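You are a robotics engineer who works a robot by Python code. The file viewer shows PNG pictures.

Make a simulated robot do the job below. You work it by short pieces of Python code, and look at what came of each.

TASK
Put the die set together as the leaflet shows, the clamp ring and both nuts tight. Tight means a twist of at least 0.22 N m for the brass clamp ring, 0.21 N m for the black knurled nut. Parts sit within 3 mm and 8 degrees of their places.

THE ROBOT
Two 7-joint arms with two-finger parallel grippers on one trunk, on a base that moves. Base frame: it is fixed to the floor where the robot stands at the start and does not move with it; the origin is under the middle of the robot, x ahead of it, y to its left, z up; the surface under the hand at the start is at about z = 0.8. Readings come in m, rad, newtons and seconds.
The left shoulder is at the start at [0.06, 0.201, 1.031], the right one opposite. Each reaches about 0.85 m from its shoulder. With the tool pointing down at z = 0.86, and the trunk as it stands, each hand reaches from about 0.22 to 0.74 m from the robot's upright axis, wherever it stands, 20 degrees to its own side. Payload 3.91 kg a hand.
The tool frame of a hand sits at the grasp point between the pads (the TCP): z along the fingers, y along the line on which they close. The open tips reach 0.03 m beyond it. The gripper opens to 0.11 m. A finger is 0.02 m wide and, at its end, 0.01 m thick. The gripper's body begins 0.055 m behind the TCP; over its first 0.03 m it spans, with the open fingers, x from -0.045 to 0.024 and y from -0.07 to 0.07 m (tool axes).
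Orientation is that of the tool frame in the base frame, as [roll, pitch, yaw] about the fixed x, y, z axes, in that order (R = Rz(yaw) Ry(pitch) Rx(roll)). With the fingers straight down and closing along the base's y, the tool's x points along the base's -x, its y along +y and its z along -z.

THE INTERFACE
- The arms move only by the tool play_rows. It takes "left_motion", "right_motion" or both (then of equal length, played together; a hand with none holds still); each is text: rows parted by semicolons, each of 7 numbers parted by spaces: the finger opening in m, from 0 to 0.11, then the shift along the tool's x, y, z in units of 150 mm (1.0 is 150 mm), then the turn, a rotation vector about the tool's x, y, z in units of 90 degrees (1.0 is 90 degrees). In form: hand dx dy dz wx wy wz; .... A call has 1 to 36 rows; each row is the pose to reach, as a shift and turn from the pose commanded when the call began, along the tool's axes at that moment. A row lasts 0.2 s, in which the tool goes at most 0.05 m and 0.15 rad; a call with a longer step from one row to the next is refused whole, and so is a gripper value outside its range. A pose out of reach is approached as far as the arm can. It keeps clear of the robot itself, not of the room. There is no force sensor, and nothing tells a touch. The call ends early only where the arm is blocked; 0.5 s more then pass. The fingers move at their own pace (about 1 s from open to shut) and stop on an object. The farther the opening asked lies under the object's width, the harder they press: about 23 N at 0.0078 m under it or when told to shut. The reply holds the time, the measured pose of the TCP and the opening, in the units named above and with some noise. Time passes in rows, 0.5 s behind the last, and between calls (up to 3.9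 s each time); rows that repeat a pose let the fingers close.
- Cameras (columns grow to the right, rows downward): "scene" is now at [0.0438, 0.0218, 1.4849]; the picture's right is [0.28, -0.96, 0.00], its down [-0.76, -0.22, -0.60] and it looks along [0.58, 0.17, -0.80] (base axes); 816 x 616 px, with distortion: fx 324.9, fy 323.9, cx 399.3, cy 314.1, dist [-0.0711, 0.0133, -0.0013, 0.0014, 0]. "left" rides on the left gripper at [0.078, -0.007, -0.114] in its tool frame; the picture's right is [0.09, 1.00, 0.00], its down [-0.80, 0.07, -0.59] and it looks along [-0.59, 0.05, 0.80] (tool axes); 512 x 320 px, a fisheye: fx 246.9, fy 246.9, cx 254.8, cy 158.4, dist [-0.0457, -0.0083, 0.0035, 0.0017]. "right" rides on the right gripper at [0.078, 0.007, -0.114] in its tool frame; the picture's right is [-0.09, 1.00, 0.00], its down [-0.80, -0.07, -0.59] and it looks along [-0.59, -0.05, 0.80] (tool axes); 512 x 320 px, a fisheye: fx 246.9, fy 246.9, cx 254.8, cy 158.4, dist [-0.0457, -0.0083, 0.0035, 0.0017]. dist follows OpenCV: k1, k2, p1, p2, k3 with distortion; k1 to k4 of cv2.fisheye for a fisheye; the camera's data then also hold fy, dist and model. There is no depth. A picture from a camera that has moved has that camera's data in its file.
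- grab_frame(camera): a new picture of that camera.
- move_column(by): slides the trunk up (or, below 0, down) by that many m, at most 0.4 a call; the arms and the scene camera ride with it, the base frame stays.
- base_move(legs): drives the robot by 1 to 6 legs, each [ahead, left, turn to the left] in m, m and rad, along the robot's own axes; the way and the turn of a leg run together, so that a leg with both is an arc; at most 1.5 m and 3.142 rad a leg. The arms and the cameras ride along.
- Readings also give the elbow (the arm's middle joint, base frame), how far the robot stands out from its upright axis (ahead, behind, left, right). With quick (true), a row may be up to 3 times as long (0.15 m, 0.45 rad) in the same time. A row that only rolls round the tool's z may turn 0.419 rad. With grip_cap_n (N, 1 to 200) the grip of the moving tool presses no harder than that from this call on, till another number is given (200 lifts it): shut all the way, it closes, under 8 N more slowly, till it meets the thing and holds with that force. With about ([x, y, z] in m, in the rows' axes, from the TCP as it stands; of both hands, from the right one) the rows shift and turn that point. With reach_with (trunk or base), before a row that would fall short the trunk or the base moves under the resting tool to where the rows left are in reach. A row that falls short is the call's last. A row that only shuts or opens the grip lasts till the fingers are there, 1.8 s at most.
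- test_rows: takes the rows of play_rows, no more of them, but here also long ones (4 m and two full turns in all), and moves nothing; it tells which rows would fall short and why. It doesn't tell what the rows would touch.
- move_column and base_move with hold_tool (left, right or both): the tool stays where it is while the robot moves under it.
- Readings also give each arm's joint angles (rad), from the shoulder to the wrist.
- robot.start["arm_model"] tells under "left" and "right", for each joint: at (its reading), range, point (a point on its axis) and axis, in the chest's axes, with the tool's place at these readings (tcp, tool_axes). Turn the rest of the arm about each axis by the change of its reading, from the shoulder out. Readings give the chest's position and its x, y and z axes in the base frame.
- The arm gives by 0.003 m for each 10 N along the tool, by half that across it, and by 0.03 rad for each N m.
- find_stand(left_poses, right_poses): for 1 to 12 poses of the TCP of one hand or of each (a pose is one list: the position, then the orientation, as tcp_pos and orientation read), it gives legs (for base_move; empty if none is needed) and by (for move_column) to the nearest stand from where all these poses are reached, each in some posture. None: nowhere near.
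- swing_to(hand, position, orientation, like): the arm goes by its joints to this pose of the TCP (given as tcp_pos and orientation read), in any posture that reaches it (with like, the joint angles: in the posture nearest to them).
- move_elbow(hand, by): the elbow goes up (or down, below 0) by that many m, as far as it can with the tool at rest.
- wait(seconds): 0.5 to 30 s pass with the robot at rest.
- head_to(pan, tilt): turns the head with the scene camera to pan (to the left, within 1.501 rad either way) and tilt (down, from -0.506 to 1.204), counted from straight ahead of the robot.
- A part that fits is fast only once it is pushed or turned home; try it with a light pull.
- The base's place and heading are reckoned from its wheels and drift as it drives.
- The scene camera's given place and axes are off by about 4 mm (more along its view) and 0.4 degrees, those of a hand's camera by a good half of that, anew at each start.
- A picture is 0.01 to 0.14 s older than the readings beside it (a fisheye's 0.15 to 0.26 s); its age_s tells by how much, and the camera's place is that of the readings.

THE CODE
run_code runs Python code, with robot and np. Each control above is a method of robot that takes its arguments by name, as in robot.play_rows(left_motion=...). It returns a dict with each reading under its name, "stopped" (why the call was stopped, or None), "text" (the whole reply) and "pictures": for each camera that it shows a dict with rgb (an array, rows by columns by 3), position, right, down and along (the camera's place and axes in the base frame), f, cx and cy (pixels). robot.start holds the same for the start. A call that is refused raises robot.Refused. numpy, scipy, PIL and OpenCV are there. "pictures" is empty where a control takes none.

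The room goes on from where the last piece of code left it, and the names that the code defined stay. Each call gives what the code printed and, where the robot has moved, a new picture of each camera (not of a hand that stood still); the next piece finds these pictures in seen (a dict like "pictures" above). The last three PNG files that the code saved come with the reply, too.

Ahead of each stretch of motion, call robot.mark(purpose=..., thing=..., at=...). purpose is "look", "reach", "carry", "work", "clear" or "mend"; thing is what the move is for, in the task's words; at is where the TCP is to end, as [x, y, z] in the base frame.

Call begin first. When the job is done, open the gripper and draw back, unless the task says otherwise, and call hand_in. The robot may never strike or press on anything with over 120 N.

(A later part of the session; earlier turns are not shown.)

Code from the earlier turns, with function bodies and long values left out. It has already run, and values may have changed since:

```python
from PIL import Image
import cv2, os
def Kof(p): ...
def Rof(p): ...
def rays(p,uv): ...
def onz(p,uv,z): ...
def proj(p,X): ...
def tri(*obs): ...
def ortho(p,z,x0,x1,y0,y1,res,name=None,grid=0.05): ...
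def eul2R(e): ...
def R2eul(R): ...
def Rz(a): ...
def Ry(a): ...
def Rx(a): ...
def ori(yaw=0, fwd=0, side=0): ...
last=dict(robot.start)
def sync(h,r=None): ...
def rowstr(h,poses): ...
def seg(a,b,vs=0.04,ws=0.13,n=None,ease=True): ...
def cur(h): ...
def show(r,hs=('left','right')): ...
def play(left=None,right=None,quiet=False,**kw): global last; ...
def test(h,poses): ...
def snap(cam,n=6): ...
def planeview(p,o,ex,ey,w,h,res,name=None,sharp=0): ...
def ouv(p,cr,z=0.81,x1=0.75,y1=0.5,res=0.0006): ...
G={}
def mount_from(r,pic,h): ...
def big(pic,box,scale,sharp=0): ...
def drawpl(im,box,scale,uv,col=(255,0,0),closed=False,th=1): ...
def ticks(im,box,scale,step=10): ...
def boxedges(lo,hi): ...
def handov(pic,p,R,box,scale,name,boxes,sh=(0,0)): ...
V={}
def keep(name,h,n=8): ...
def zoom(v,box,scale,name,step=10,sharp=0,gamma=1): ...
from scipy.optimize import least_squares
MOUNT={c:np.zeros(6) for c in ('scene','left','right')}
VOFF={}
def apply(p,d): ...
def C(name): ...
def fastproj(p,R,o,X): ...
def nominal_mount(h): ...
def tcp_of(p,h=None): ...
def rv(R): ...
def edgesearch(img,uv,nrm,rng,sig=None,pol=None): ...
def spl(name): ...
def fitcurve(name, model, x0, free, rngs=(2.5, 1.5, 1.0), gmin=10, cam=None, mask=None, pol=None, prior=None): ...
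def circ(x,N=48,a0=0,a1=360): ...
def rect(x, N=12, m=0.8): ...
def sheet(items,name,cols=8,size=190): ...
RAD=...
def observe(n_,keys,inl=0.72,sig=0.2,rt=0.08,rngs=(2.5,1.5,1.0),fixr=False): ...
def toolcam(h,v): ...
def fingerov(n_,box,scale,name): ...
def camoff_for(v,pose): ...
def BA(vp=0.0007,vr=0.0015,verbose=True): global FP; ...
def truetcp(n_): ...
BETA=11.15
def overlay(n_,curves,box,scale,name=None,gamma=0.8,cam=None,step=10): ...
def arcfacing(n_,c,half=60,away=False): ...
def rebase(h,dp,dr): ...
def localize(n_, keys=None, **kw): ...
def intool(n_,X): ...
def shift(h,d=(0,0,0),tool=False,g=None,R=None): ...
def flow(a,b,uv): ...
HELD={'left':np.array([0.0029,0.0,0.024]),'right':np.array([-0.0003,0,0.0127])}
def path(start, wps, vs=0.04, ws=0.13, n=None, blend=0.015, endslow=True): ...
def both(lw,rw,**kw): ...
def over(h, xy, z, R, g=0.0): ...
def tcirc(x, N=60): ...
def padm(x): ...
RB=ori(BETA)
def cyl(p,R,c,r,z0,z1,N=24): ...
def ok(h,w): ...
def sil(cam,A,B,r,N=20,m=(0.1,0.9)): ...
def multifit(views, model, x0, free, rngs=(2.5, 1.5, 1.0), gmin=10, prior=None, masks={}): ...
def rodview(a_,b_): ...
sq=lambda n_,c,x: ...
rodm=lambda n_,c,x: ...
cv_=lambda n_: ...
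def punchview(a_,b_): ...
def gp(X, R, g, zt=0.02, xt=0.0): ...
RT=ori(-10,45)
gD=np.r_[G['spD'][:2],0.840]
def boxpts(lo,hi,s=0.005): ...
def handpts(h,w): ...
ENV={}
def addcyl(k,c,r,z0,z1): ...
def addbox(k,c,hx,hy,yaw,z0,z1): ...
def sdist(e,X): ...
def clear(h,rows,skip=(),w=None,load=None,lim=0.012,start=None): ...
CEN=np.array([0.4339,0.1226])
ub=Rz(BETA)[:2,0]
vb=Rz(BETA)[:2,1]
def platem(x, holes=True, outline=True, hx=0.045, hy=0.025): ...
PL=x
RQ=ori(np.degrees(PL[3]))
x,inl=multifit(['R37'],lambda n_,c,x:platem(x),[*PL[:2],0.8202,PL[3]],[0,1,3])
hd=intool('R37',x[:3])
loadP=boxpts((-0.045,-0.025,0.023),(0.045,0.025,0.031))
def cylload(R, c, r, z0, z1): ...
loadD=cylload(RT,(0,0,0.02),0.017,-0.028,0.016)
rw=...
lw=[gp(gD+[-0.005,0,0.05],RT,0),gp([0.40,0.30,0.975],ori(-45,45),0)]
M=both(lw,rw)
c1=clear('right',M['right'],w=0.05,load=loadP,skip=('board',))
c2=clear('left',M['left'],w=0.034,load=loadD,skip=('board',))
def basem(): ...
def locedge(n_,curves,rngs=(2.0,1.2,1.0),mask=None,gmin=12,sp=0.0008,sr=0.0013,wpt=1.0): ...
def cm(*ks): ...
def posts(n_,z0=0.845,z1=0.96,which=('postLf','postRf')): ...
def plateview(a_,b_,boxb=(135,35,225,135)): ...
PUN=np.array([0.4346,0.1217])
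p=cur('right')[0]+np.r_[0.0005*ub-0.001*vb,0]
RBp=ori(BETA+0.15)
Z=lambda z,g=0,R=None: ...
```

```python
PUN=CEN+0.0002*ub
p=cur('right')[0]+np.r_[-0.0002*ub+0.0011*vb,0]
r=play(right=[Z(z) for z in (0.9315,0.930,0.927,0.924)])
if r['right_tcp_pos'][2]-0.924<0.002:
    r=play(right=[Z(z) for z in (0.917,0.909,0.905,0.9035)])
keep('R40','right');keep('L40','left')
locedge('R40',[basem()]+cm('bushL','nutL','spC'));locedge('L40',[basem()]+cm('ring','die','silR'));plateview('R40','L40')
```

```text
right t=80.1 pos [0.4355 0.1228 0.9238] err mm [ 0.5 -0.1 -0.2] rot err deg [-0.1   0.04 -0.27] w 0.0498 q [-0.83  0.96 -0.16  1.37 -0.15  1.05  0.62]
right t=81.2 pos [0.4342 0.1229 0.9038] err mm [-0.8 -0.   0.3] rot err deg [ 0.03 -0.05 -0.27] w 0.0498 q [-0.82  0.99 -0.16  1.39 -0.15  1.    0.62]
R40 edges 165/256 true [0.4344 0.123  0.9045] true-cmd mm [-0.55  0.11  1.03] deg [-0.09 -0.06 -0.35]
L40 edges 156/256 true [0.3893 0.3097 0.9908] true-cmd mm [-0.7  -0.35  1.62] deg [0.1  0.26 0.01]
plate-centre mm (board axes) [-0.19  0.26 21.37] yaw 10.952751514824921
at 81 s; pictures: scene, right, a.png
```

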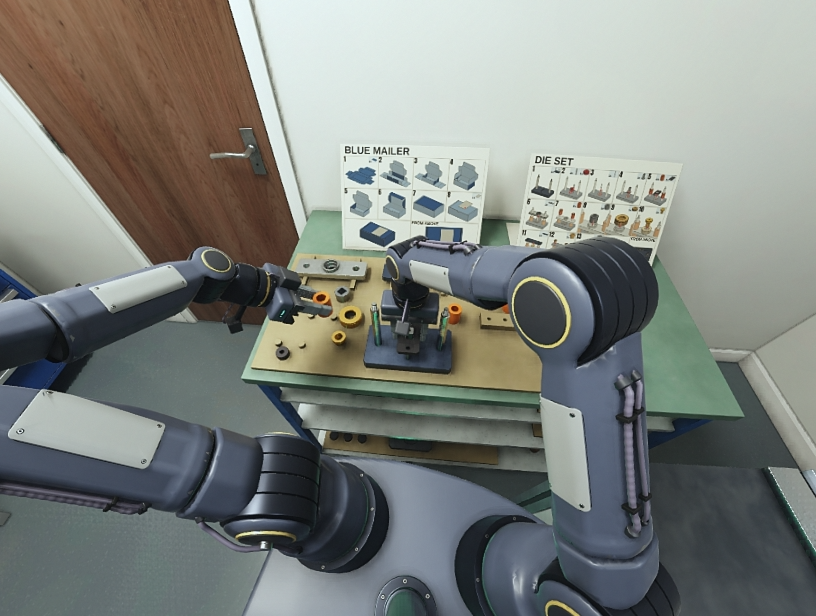

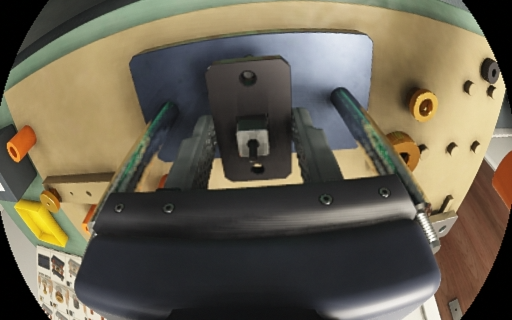

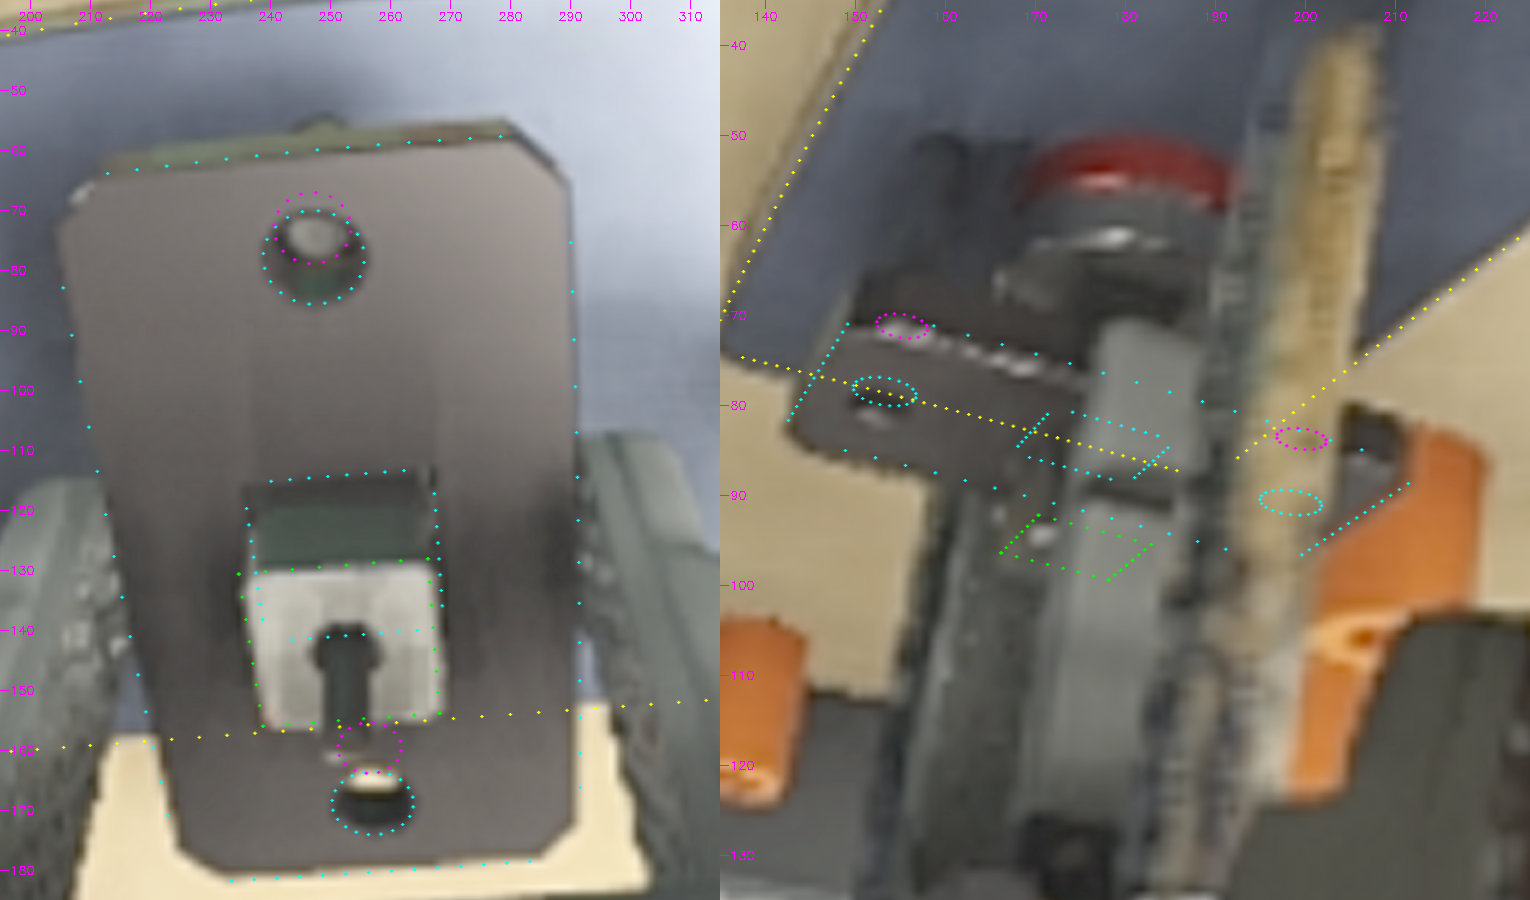

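```python
robot.mark(purpose='carry',thing='black plate',at=[float(p[0]),float(p[1]),0.883])
r=play(right=[Z(z) for z in (0.901,0.8985,0.896,0.8935)])
if r['right_tcp_pos'][2]-0.8935<0.0025:
    r=play(right=[Z(z) for z in (0.888,0.884,0.882)])
keep('R41','right');keep('L41','left')
locedge('R41',[basem()]+cm('bushL','nutL','spC'));locedge('L41',[basem()]+cm('ring','die','silR'));plateview('R41','L41')
```

```text
right t=82.6 pos [0.4348 0.1227 0.8931] err mm [-0.2 -0.2 -0.4] rot err deg [-0.08 -0.07 -0.27] w 0.0498 q [-0.82  1.   -0.16  1.4  -0.15  0.98  0.62]
right t=83.4 pos [0.4356 0.1242 0.8857] err mm [0.6 1.3 3.7] rot err deg [0.02 0.06 0.14] w 0.0498 q [-0.82  1.02 -0.16  1.4  -0.15  0.96  0.62]
R41 edges 112/256 true [0.4355 0.1232 0.8867] true-cmd mm [0.56 0.33 4.67] deg [-0.06  0.    0.05]
L41 edges 147/256 true [0.3891 0.3095 0.9909] true-cmd mm [-0.9  -0.46  1.75] deg [0.1  0.24 0.02]
plate-centre mm (board axes) [0.9  0.28 3.51] yaw 11.34960987059378
at 83 s; pictures: scene, right, a.png
```

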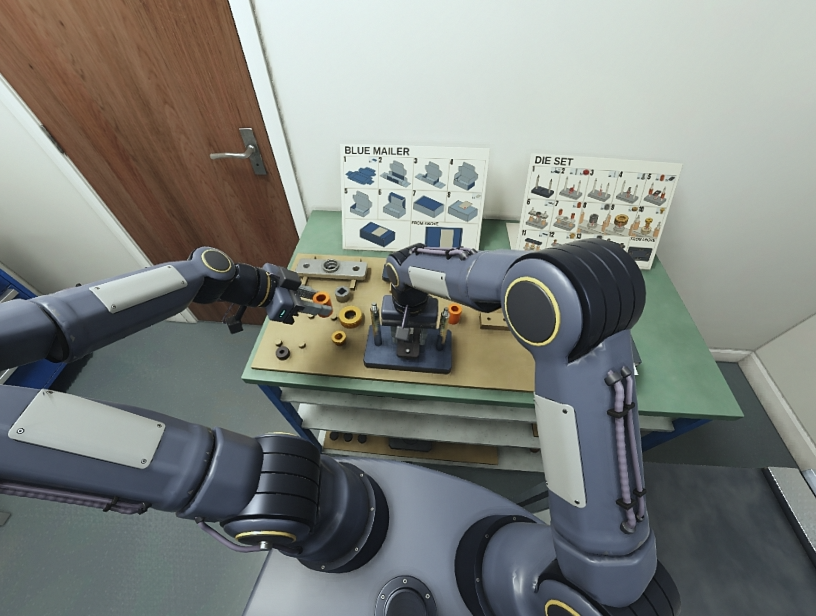

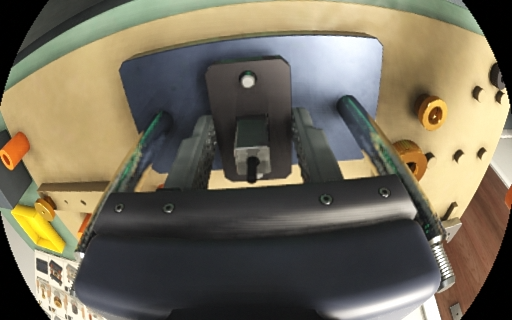

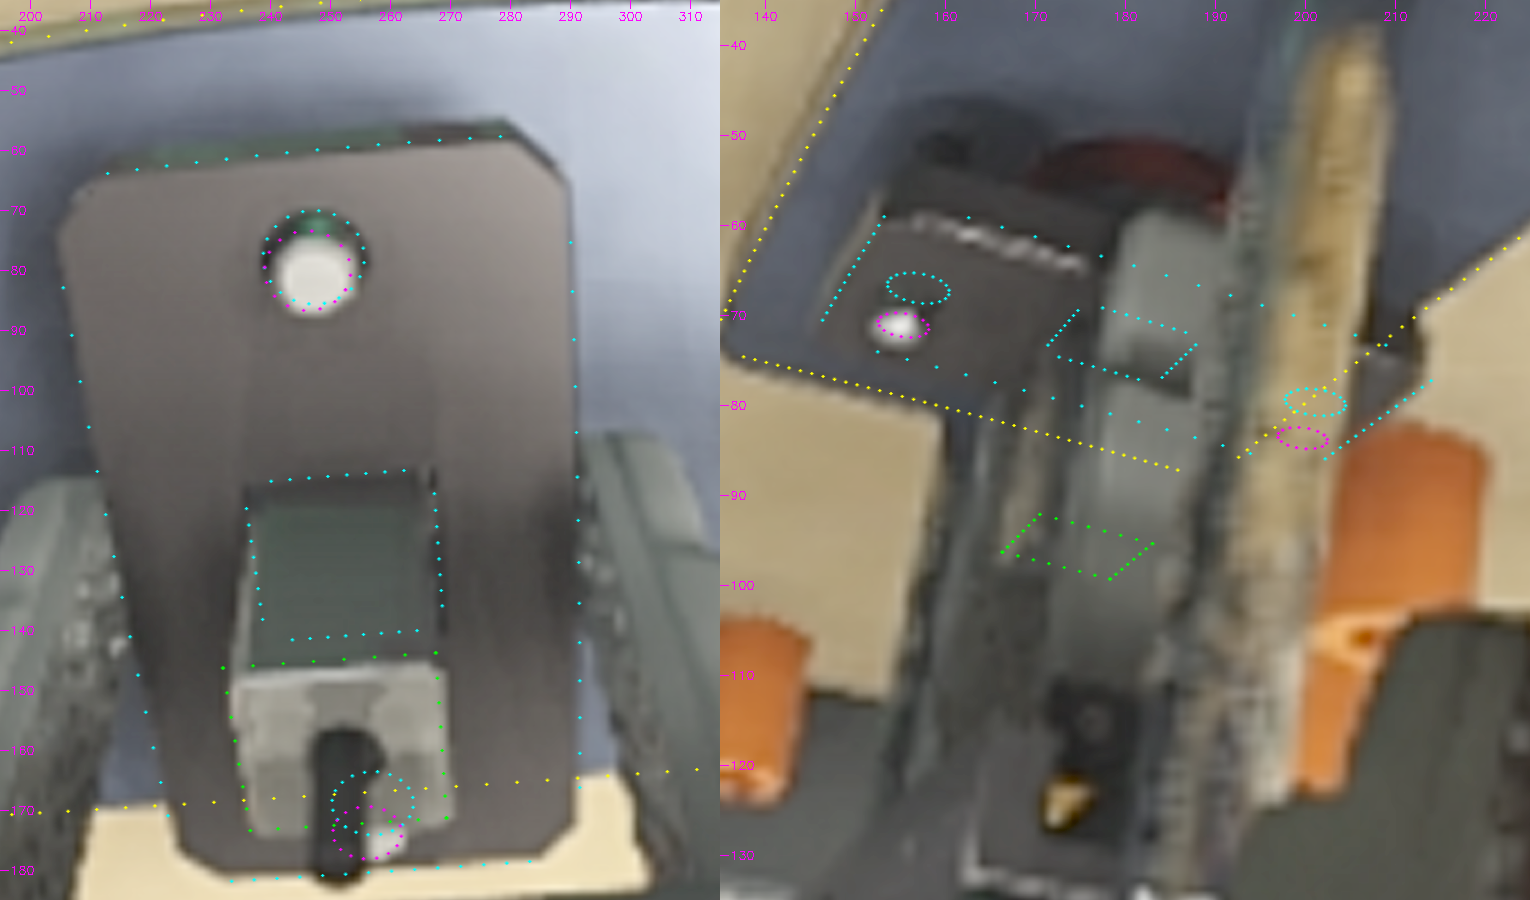

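```python
ZB=0.811
addbox('bplate',CEN,0.045,0.025,BETA,0.853,0.861)
p=cur('right')[0]
RA=ori(55,45); gA=np.r_[G['spA'][:2],0.840]; hA=Rz(55)[:,0]
rw=[(np.r_[p[:2],0.975],RB,0.06),(np.array([0.505,0.10,1.01]),ori(22,5),0.06),(np.array([0.535,0.01,0.98]),ori(42,28),0.06),gp(gA-0.028*hA+[0,0,0.05],RA,0.06)]
RD2=ori(-55,45)
lw=[gp([0.405,0.28,1.02],ori(-50,45),0),gp(np.r_[G['postL'][:2],1.028],RD2,0),gp(np.r_[G['postL'][:2],1.019],RD2,0)]
b=path(shift('right',(0,0,0.002),g=0.06),rw); a=[cur('left')]*5+path(cur('left'),lw,vs=0.03); print(len(a),len(b))
c1=clear('right',b,start=shift('right',g=0.06),skip=('bplate',));c2=clear('left',a,w=0.034,load=loadD)
clear('right',[gp(gA,RA,0.054)],start=rw[-1],skip=('spA',))
test('right',rw+[gp(gA,RA,0.054),gp(gA+[0,0,0.1],RA,0),gp(np.r_[G['postR'][:2],1.02],ori(70,45),0)]);test('left',lw);
```

```text
12 13
right clearances: {('postL', 'body'): (np.float64(7.3), [0.435, 0.123, 0.888]), ('postR', 'body'): (np.float64(7.3), [0.435, 0.123, 0.91]), ('postLs', 'body'): (np.float64(10.3), [0.435, 0.123, 0.899]), ('postRs', 'body'): (np.float64(10.3), [0.435, 0.123, 0.926])}
left clearances: {}
right clearances: {('base', 'finger'): (np.float64(8.8), [0.549, 0.027, 0.854])}
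every row is in reach
every row is in reach
at 83 s; pictures: scene
```

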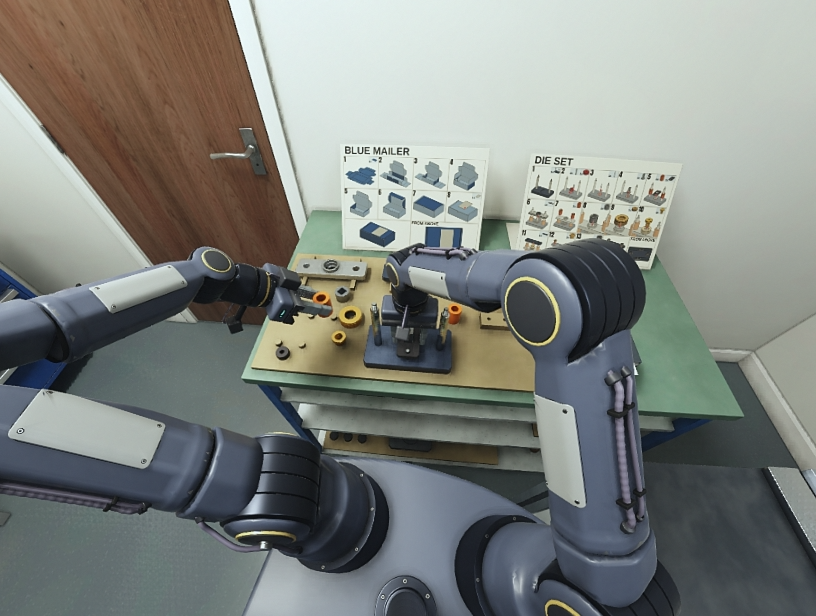

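```python
print(last['left_elbow'])
robot.mark(purpose='clear',thing='black plate',at=[float(p[0]),float(p[1]),0.975])
r=play(right=[shift('right',(0,0,0.002)),shift('right',(0,0,0.002),g=0.06)],quiet=True)
robot.mark(purpose='carry',thing='orange spacer',at=list(map(float,lw[-1][0])))
r=play(left=a,right=b);print(last['left_elbow'],last['right_elbow'])
keep('R42','right');keep('L42','left')
```

```text
[0.0141, 0.4233, 1.2851]
left t=87.6 pos [0.4116 0.2062 1.0347] err mm [-0.4  1.   1.6] rot err deg [ 0.15  0.13 -0.11] w 0.0337 q [ 1.66  0.24  1.6   2.08  0.18  0.68 -1.27]
right t=87.6 pos [0.5318 0.005  0.9054] err mm [-1.1  1.1  1.3] rot err deg [-0.31  0.09  0.05] w 0.0599 q [ 0.06  0.77  0.38  1.83 -0.28  0.1  -0.62]
[0.0532, 0.392, 1.3085] [0.2955, -0.2989, 1.2511]
at 88 s; pictures: scene, right, left
```

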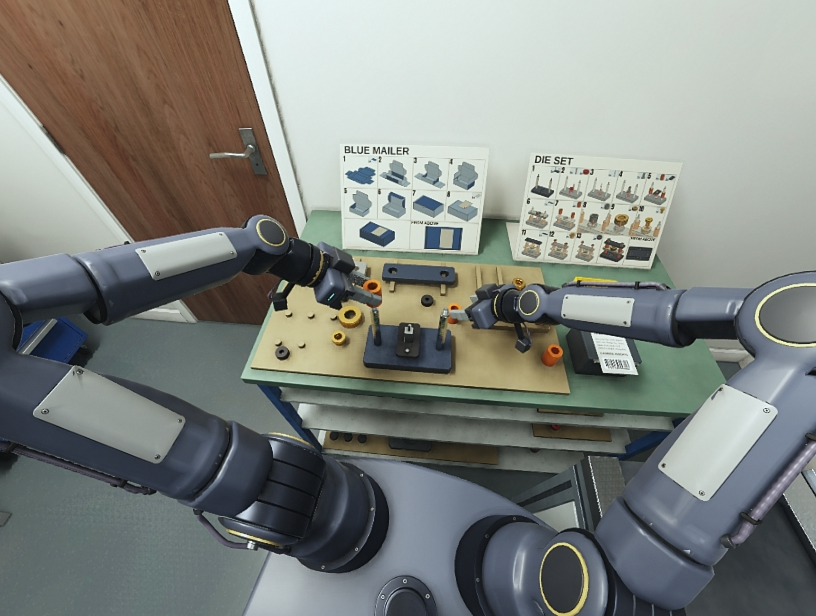

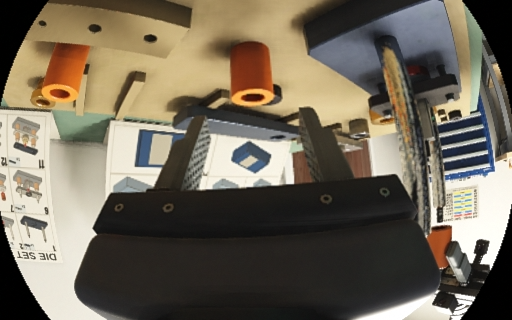

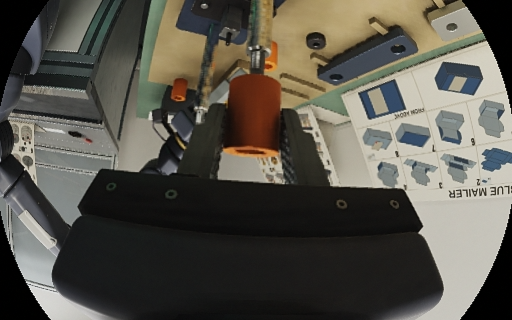

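```python
locedge('L42',[basem()]+cm('nutR','topR','silR')+posts('L42',0.90,0.96));locedge('R42',[basem()]+cm('spA','spB'))
def spfit(n_,c0):
    # spacer held upright with the hand leaned: fit top circle + silhouettes in tool frame
    p,R=truetcp(n_);c=p+R@c0
    def m(n,cam,x):
        a=circ([x[0],x[1],x[2],0.017],40);b=sil(cam,[x[0],x[1],x[2]-0.045],[x[0],x[1],x[2]],0.017,12);az=np.degrees(np.arctan2(cam['position'][1]-x[1],cam['position'][0]-x[0]));d=circ([x[0],x[1],x[2]-0.045,0.017],20,az-60,az+60)
        return np.r_[a[0],b[0],d[0]],np.r_[a[1],b[1],d[1]]
    x,inl=multifit([n_],m,c,[0,1,2],prior=[0.001,0.001,0.001]);return x,inl,m(n_,C(n_),x)[0]
c0=intool('L37',G['spD']);print(c0);c0[1]=0
x,inl,cv0=spfit('L42',c0);print('spacer top',x,inl,'post',G['postL'],G['postLf'])
xs,inl=multifit(['L42'],lambda n,c,x:sil(c,[x[0]+0.819*x[2],x[1]+0.574*x[2],0.93],[x[0]+0.819*x[2],x[1]+0.574*x[2],0.965],0.008),[*G['postLf'][:2],0],[2]);print('post lateral',xs,inl)
overlay('L42',[cv0,np.r_[circ([*G['postLf'][:2],0.983,0.005],20)[0],circ([*G['postLf'][:2],0.967,0.008],20)[0]]],(205,25,305,165),6,'a.png',gamma=0.6)
fr=fitcurve('R42',circ,[*G['spA'],0.017],[0,1]);print(fr['x'],fr['inl'],G['spA'])
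```

```text
L42 edges 135/312 true [0.4125 0.2054 1.0341] true-cmd mm [0.43 0.22 0.97] deg [ 0.12  0.19 -0.13]
R42 edges 111/224 true [0.5322 0.0048 0.9059] true-cmd mm [-0.65  0.89  1.79] deg [-0.19  0.11  0.09]
[-0.0107 -0.0005  0.009 ]
spacer top [0.4218 0.1922 1.0354] {'L42': 0.68} post [0.4202 0.1936 0.983 ] [0.42   0.1932 0.836 ]
post lateral [0.42   0.1932 0.    ] {'L42': 0.38}
[0.5572 0.0404 0.8561 0.017 ] 0.7291666666666666 [0.557  0.0384 0.8561]
at 88 s; pictures: a.png
```

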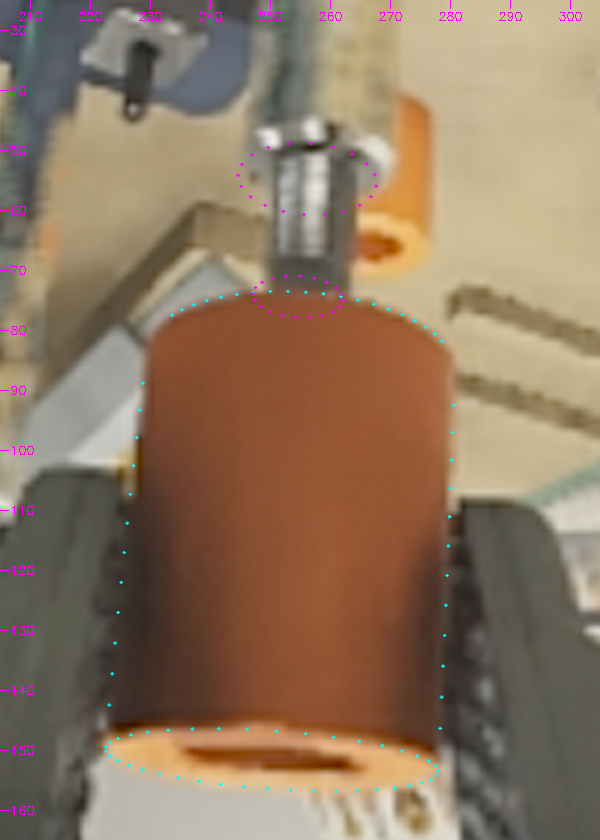

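```python
pL=cur('left')[0]+[0.0003,0.0002,0]
ZL=lambda dz,g=0:(pL+[0,0,dz],RD2,g)
robot.mark(purpose='carry',thing='orange spacer',at=list(map(float,pL+[0,0,-0.154])))
r=play(left=[ZL(d) for d in (-0.008,-0.017,-0.024,-0.029,-0.034)],right=path(cur('right'),[gp(gA,RA,0.054)],n=5))
keep('R43','right');keep('L43','left')
locedge('R43',[basem()]+cm('spA','spB'))
fr=fitcurve('R43',circ,[*G['spA'],0.017],[0,1]);print(fr['x'],fr['inl'],intool('R43',fr['x'][:3]),intool('R43',G['spA']))
```

```text
left t=89.0 pos [0.4129 0.2074 1.0001] err mm [0.6 2.  1. ] rot err deg [ 0.22  0.23 -0.16] w 0.0337 q [ 1.49  0.31  1.4   2.13  0.1   0.58 -1.28]
right t=89.0 pos [0.5466 0.0279 0.8542] err mm [-2.3  1.1  0.1] rot err deg [-0.27  0.16  0.13] w 0.0548 q [ 0.01  0.93  0.32  1.74 -0.3   0.02 -0.62]
R43 edges 117/224 true [0.5484 0.0266 0.8551] true-cmd mm [-0.51 -0.27  0.99] deg [-0.11  0.1   0.15]
[0.5567 0.0373 0.8561 0.017 ] 0.6666666666666666 [-0.0102 -0.0007  0.0089] [-0.0111 -0.0003  0.0097]
at 89 s; pictures: scene, right, left
```

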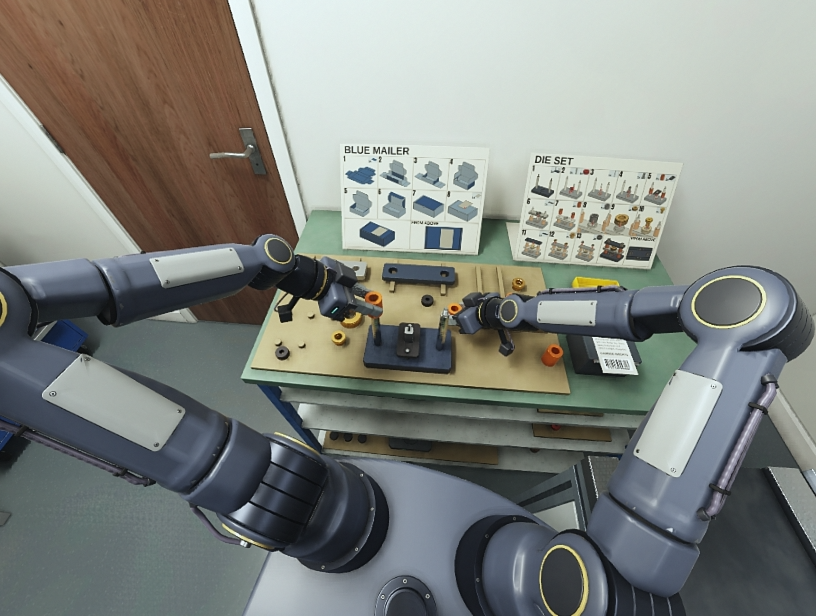

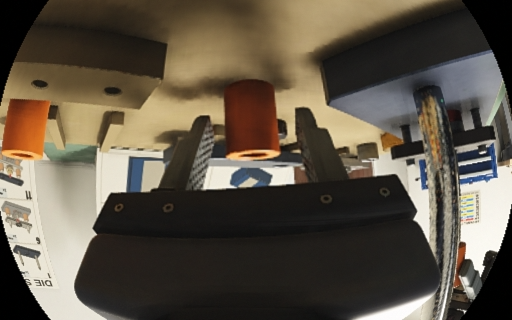

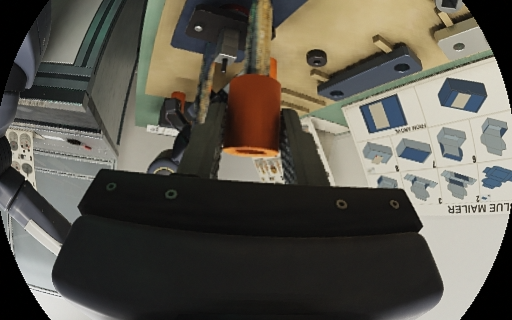

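```python
pL=cur('left')[0]
a=path(cur('left'),[(np.r_[pL[:2],0.8785],RD2,0)],vs=0.024)
clear('left',a,w=0.034,skip=(('postL','finger'),('postLs','finger')))
r=play(left=a,right=[shift('right',g=0.0)]*len(a))
keep('R44','right');keep('L44','left')
locedge('R44',[basem()]+cm('spA','spB'));locedge('L44',[basem()]+cm('nutR','topR'))
print(intool('R44',G['spA']))
p,R=truetcp('L44');x,inl,cv0=spfit('L44',c0);print(x,inl)
overlay('L44',[cv0,circ([*G['postLf'],0.017])[0]],(150,25,330,185),5,'a.png',gamma=0.6);
```

```text
left clearances: {}
left t=90.7 pos [0.4126 0.2072 0.8805] err mm [0.3 1.8 2. ] rot err deg [ 0.05  0.07 -0.23] w 0.0337 q [ 1.18  0.62  0.94  2.2  -0.15  0.26 -1.31]
right t=90.7 pos [0.5497 0.0273 0.8535] err mm [ 0.8  0.5 -0.6] rot err deg [-0.27  0.16  0.13] w 0.0333 q [ 0.01  0.93  0.32  1.74 -0.3   0.02 -0.62]
R44 edges 129/224 true [0.5488 0.0262 0.8548] true-cmd mm [-0.13 -0.59  0.7 ] deg [-0.19  0.17  0.06]
L44 edges 53/224 true [0.412  0.207  0.8799] true-cmd mm [-0.31  1.59  1.38] deg [ 0.07  0.13 -0.2 ]
[-0.0113  0.0002  0.0095]
[0.4215 0.1935 0.881 ] {'L44': 0.58}
at 91 s; pictures: scene, right, left, a.png
```

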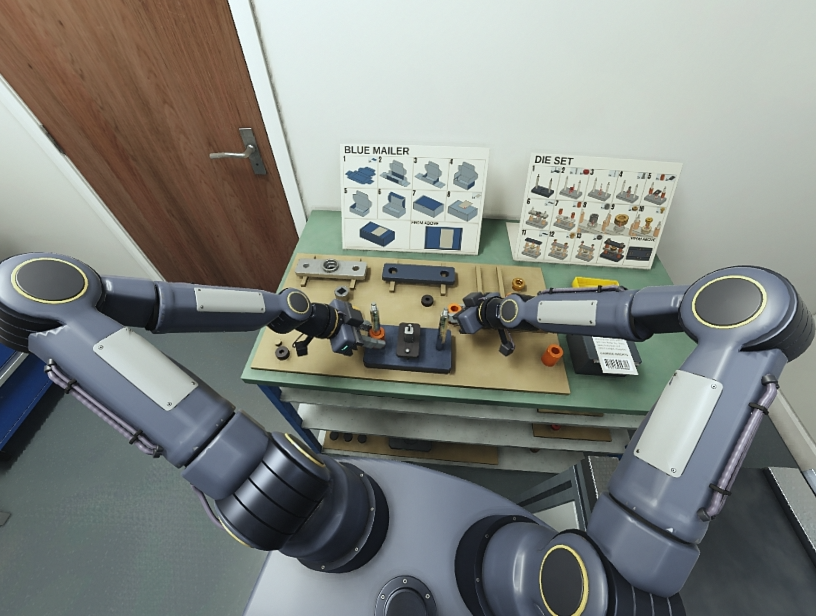

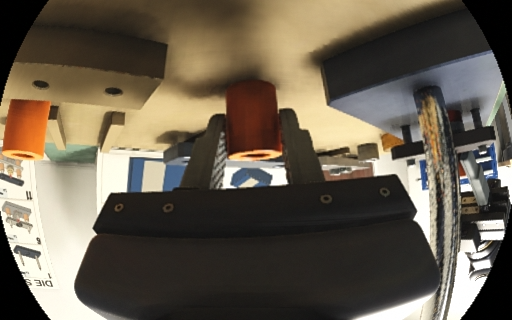

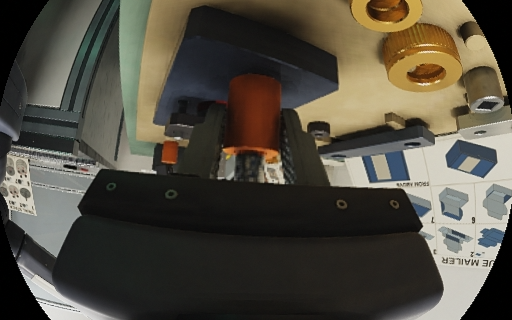

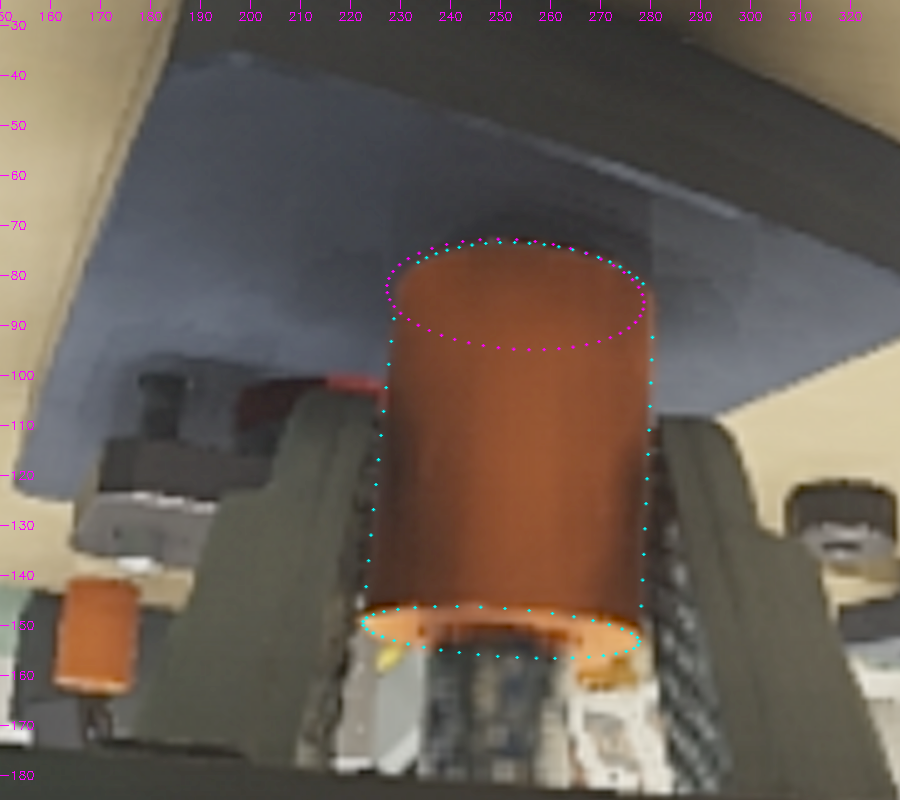

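```python
sv=['L3','L4','L12','L38','L2','R2']
c=G['silR'][:2]+0.072*vb
x,inl=multifit(sv,lambda n_,cam,x:rect(x,24,0.82),[*c,0.838,0.028,0.099,np.radians(BETA)],range(6),rngs=(4,2,1));print('silver',x,np.degrees(x[5]),inl);SP=x
v_=np.array([-np.sin(SP[5]),np.cos(SP[5])])
for s in (-1,1):
    x,inl=multifit(['L3','L38','L35','L12'],lambda n_,cam,x:circ(x),[*(SP[:2]+s*0.072*v_),SP[2],0.009],[0,1,3]);print('hole',x,inl,SP[:2]+s*0.072*v_)
def rings(c,L): return [circ([c[0],c[1],z,r],40)[0] for z,r in L]
cv_=[rect(SP,30,1)[0],rect([*SP[:2],0.822,*SP[3:]],30,1)[0]]+rings(SP,[(0.848,0.021)])
overlay('L3',cv_,(345,25,505,170),8,'a.png',gamma=0.9)
overlay('L35',cv_,(160,60,360,130),7.5,'b.png',gamma=0.7)
overlay('L38',cv_,(345,20,485,100),10,'c.png',gamma=0.8);
```

```text
silver [0.6225 0.4035 0.8385 0.0293 0.1    0.1965] 11.257919402489083 {'L3': 0.65, 'L4': 0.49, 'L12': 0.8, 'L38': 0.69, 'L2': 0.75, 'R2': 0.91}
hole [0.6363 0.3327 0.8385 0.0093] {'L3': 0.77, 'L38': 0.6, 'L35': 0.17, 'L12': 0.85} [0.6366 0.3329]
hole [0.6083 0.474  0.8385 0.0092] {'L3': 0.9, 'L38': 0.94, 'L35': 0.65, 'L12': 0.69} [0.6084 0.4741]
at 91 s; pictures: a.png, b.png, c.png
```

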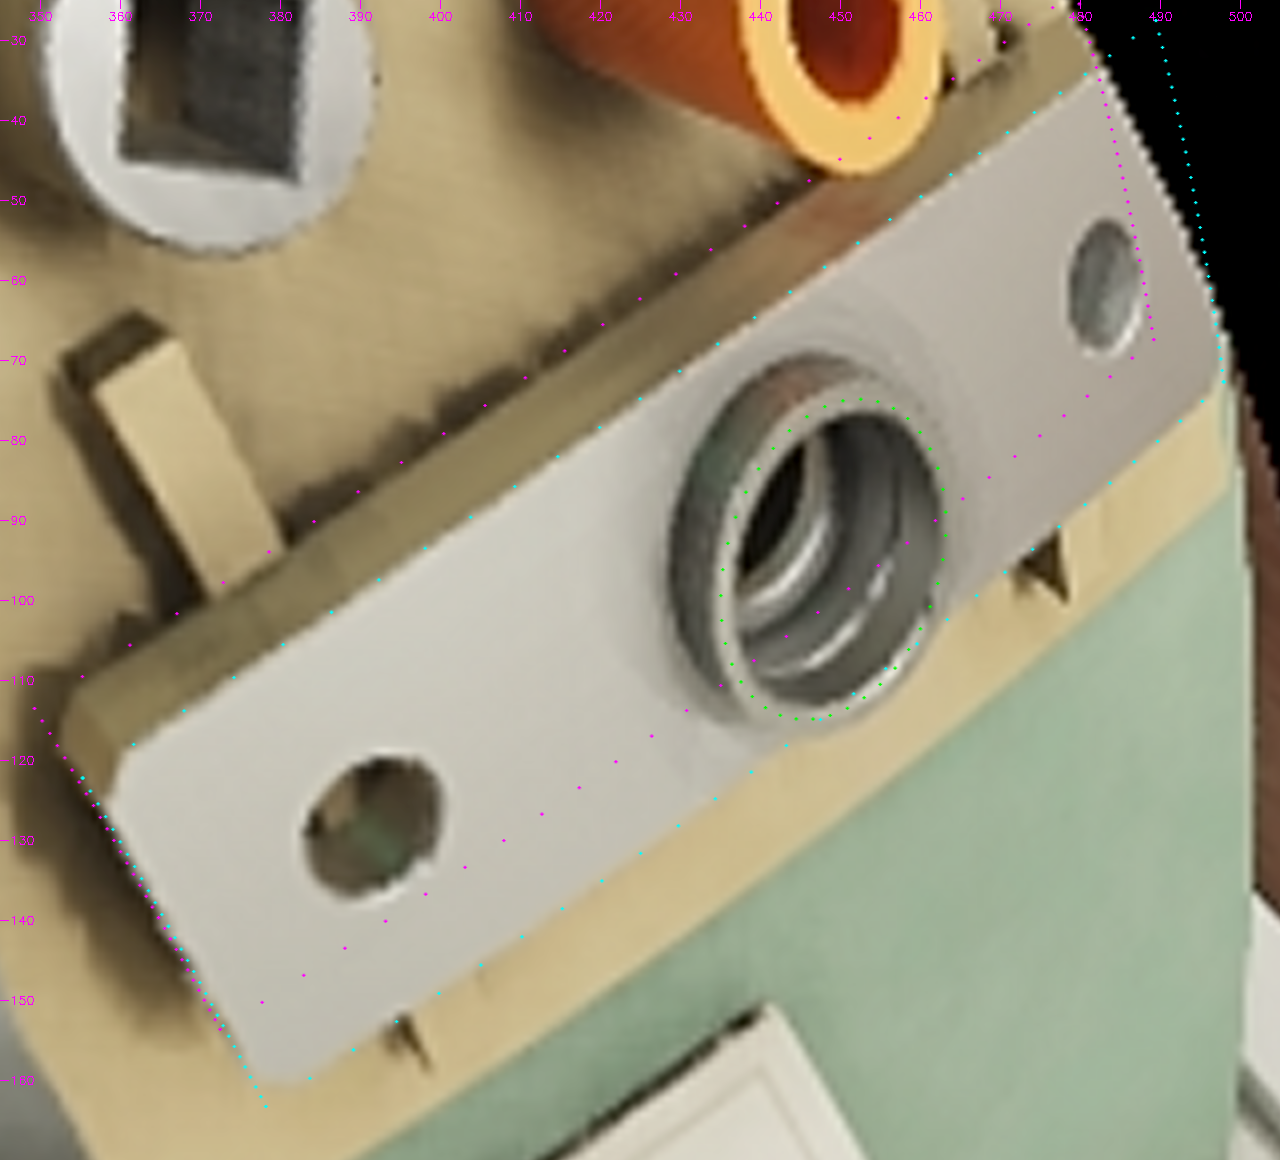

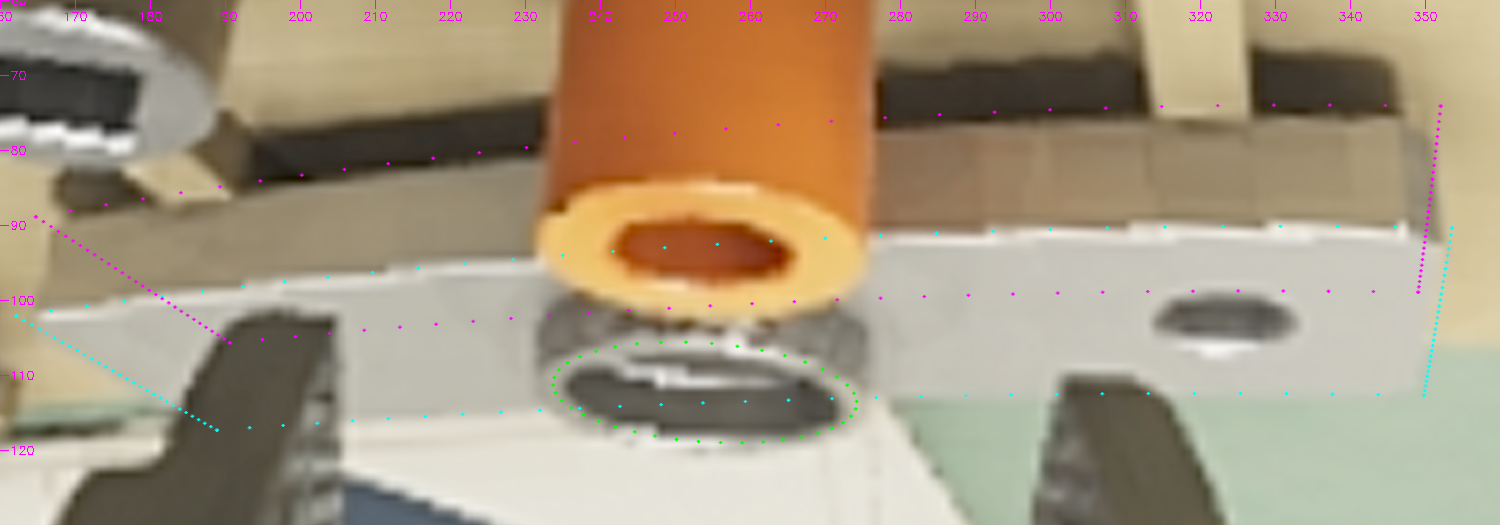

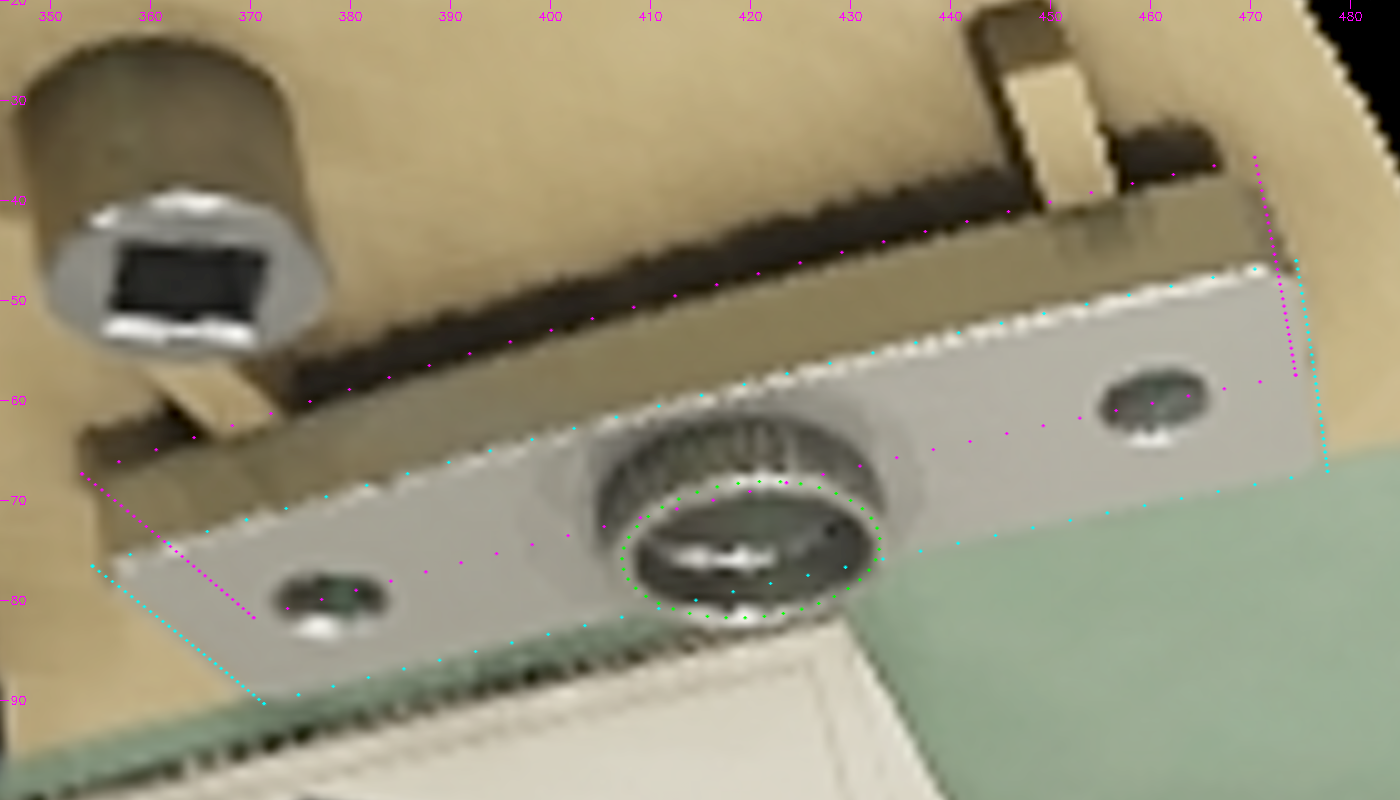

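```python
ENV.pop('spA');addcyl('spL',G['postLf'],0.017,0.836,0.881)
SC=np.array([0.6224,0.4034]);addbox('silver',SC,0.029,0.1,BETA,0.823,0.8385);addcyl('boss',SC,0.0225,0.838,0.848)
RS=ori(11.25-90);pL=cur('left')[0];hD=Rz(-55)[:,0]
s0=shift('left',(0,0,0.002),g=0.052)
lw=[(pL-0.04*hD+[0,0,0.03],RD2,0.052),(np.array([0.45,0.33,0.96]),ori(-65,25),0.065),(np.r_[SC,0.945],RS,0.08),(np.r_[SC,0.90],RS,0.08)]
RA2=ori(62,45);cA=np.array([-0.0112,0,0.0095])  # spacer's top centre in the tool
def topat(X,R,c,g=0): return (np.array(X)-R@c,R,g)
loadA=cylload(RA,cA,0.017,-0.045,0)
rw=[topat([0.555,0.035,0.93],RA,cA),topat([0.51,0.035,1.045],RA2,cA),topat(np.r_[G['postRf'][:2],1.048],RA2,cA),topat(np.r_[G['postRf'][:2],1.035],RA2,cA)]
a=path(s0,lw);b=path(cur('right'),rw,n=len(a))
c1=clear('left',a,start=s0,skip=(('spL','finger'),));c2=clear('right',b,w=0.034,load=loadA,skip=('board',))
ok('left',lw+[(np.r_[SC,0.852],RS,0.08)]);ok('right',rw)
if min(c1,c2)>0.004:
    robot.mark(purpose='clear',thing='orange spacer',at=list(map(float,lw[0][0])))
    r=play(left=[shift('left',(0,0,0.002)),s0],quiet=True)
    robot.mark(purpose='carry',thing='second orange spacer',at=list(map(float,rw[-1][0])))
    r=play(left=a,right=b);keep('R45','right');keep('L45','left')
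    locedge('R45',[basem()]+cm('nutR','ring','die')+posts('R45',0.90,0.96))
    x,inl,cv0=spfit('R45',cA);p,R=truetcp('R45');print('spacer top',x,inl,'kin',p+R@cA,'post',G['postRf'])
    overlay('R45',[cv0,np.r_[circ([*G['postRf'][:2],0.983,0.005],20)[0],circ([*G['postRf'][:2],0.963,0.008],20)[0]]],(205,25,305,165),6,'a.png',gamma=0.6)
```

```text
left clearances: {}
right clearances: {}
left t=94.7 pos [0.6232 0.4027 0.9002] err mm [ 0.8 -0.7  0.2] rot err deg [ 0.14 -0.12 -0.24] w 0.0804 q [ 0.49  1.    0.58  0.8  -0.84  1.41 -1.41]
right t=94.7 pos [0.4401 0.0387 1.0343] err mm [-0.9 -0.3  0.5] rot err deg [-0.    0.17 -0.17] w 0.0333 q [-0.01  0.41  0.56  1.96 -0.18  0.35 -0.52]
R45 edges 116/312 true [0.4393 0.0393 1.0343] true-cmd mm [-1.65  0.24  0.53] deg [ 0.03  0.24 -0.1 ]
spacer top [0.4469 0.0534 1.0357] {'R45': 0.54} kin [0.4462 0.0522 1.0355] post [0.4478 0.052  0.836 ]
at 95 s; pictures: scene, right, left, a.png
```

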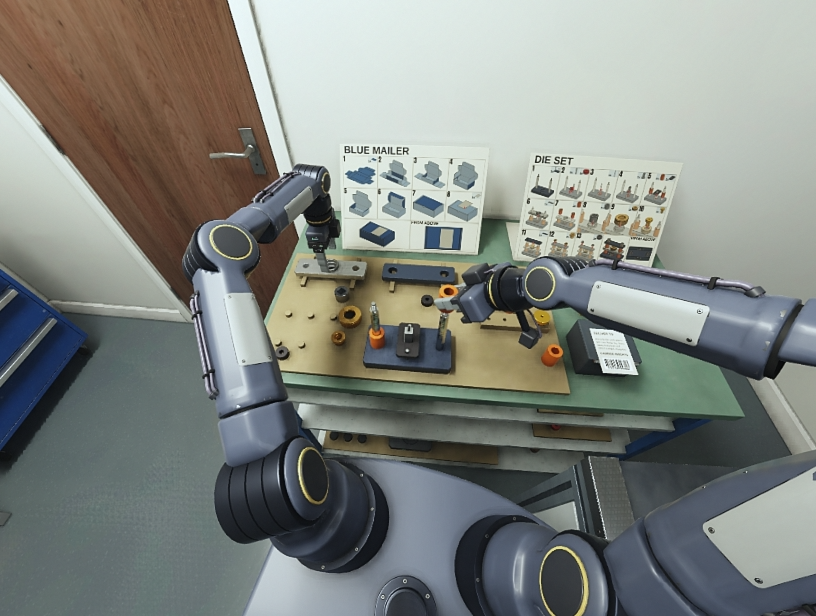

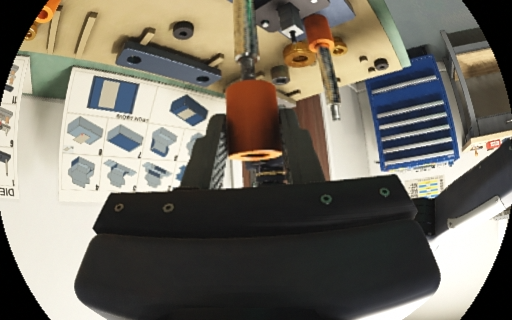

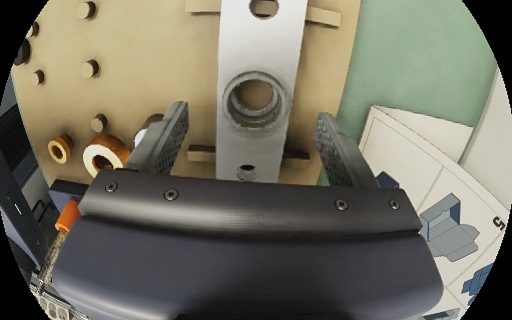

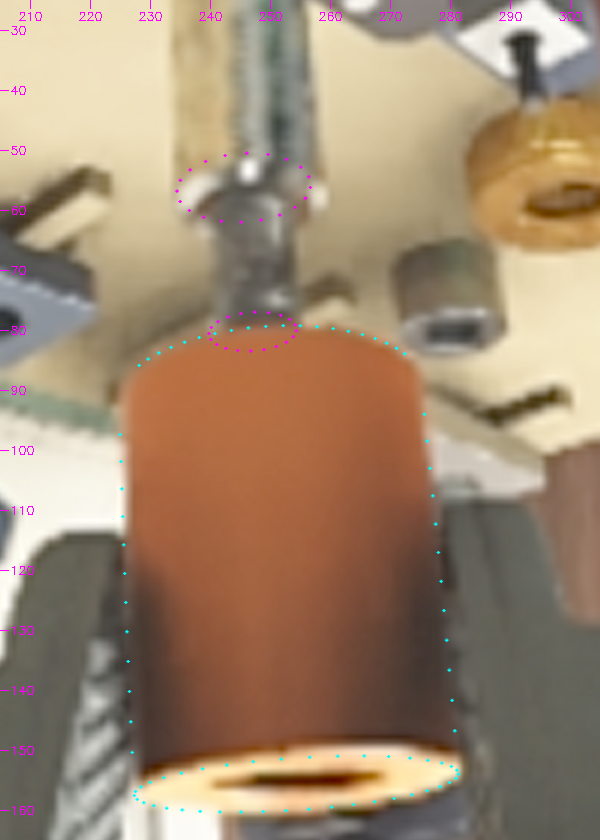

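```python
localize('L45',['bushL','ring','nutL'],inl=0.5)
def silm(x,outline=True):  # x,y,z,yaw
    v=np.array([-np.sin(x[3]),np.cos(x[3])]);L=[circ([*(x[:2]+s*0.072*v),x[2],0.0091],28) for s in (1,-1)]+[circ([x[0],x[1],x[2]+0.0095,0.019],40)]
    if outline: L.append(rect([x[0],x[1],x[2],0.029,0.1,x[3]],24,0.85))
    return np.concatenate([a for a,b in L]),np.concatenate([b for a,b in L])
x,inl=multifit(['L45'],lambda n_,c,x:silm(x),[*SC,0.8385,np.radians(11.25)],[0,1,3],masks={'L45':lambda uv:uv[:,1]<178});print(x,np.degrees(x[3]),inl);SV=x
overlay('L45',[silm(x)[0]],(205,0,320,185),5.5,'a.png')
RS=ori(np.degrees(x[3])-90)
pR=cur('right')[0]+[0.0009,-0.0003,0]
robot.mark(purpose='carry',thing='second orange spacer',at=list(map(float,pR+[0,0,-0.154])))
b=[(pR+[0,0,d],RA2,0) for d in (-0.008,-0.017,-0.024,-0.029,-0.034)]
a=path(cur('left'),[(np.r_[x[:2],0.852],RS,0.074)],n=5)
clear('left',a,skip=('silver',))
r=play(left=a,right=b);keep('R46','right');keep('L46','left')
localize('L46',['bushL','ring','nutL'],inl=0.5)
x,inl=multifit(['L46'],lambda n_,c,x:silm(x),SV,[0,1,3],masks={'L46':lambda uv:uv[:,1]<178});print(x,np.degrees(x[3]),inl,intool('L46',x[:3]))
```

```text
L45 res px {'bushL': 0.18, 'ring': 0.25}
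L45 true [0.6227 0.4024 0.8999] true-cmd mm [ 0.27 -1.02 -0.11] deg [ 0.18 -0.09 -0.21]
[0.6238 0.4032 0.8385 0.1948] 11.163778677009526 {'L45': 0.29}
left clearances: {('board', 'finger'): (np.float64(10.0), [0.624, 0.403, 0.852])}
left t=96.6 pos [0.6241 0.4027 0.8525] err mm [ 0.3 -0.5  0.5] rot err deg [-0.11 -0.04 -0.21] w 0.0743 q [ 0.52  1.08  0.59  0.81 -0.88  1.34 -1.4 ]
right t=96.6 pos [0.4402 0.0381 1.0007] err mm [-1.7 -0.6  0.9] rot err deg [-0.    0.17 -0.17] w 0.0333 q [-0.02  0.48  0.51  2.   -0.21  0.25 -0.53]
L46 res px {'bushL': 0.4, 'ring': 0.38}
L46 true [0.6245 0.4033 0.852 ] true-cmd mm [0.72 0.08 0.  ] deg [-0.02 -0.03 -0.2 ]
[0.6244 0.4031 0.8385 0.1924] 11.02239737381146 {'L46': 0.21} [-0.0001 -0.0001  0.0135]
at 97 s; pictures: scene, right, left, a.png
```

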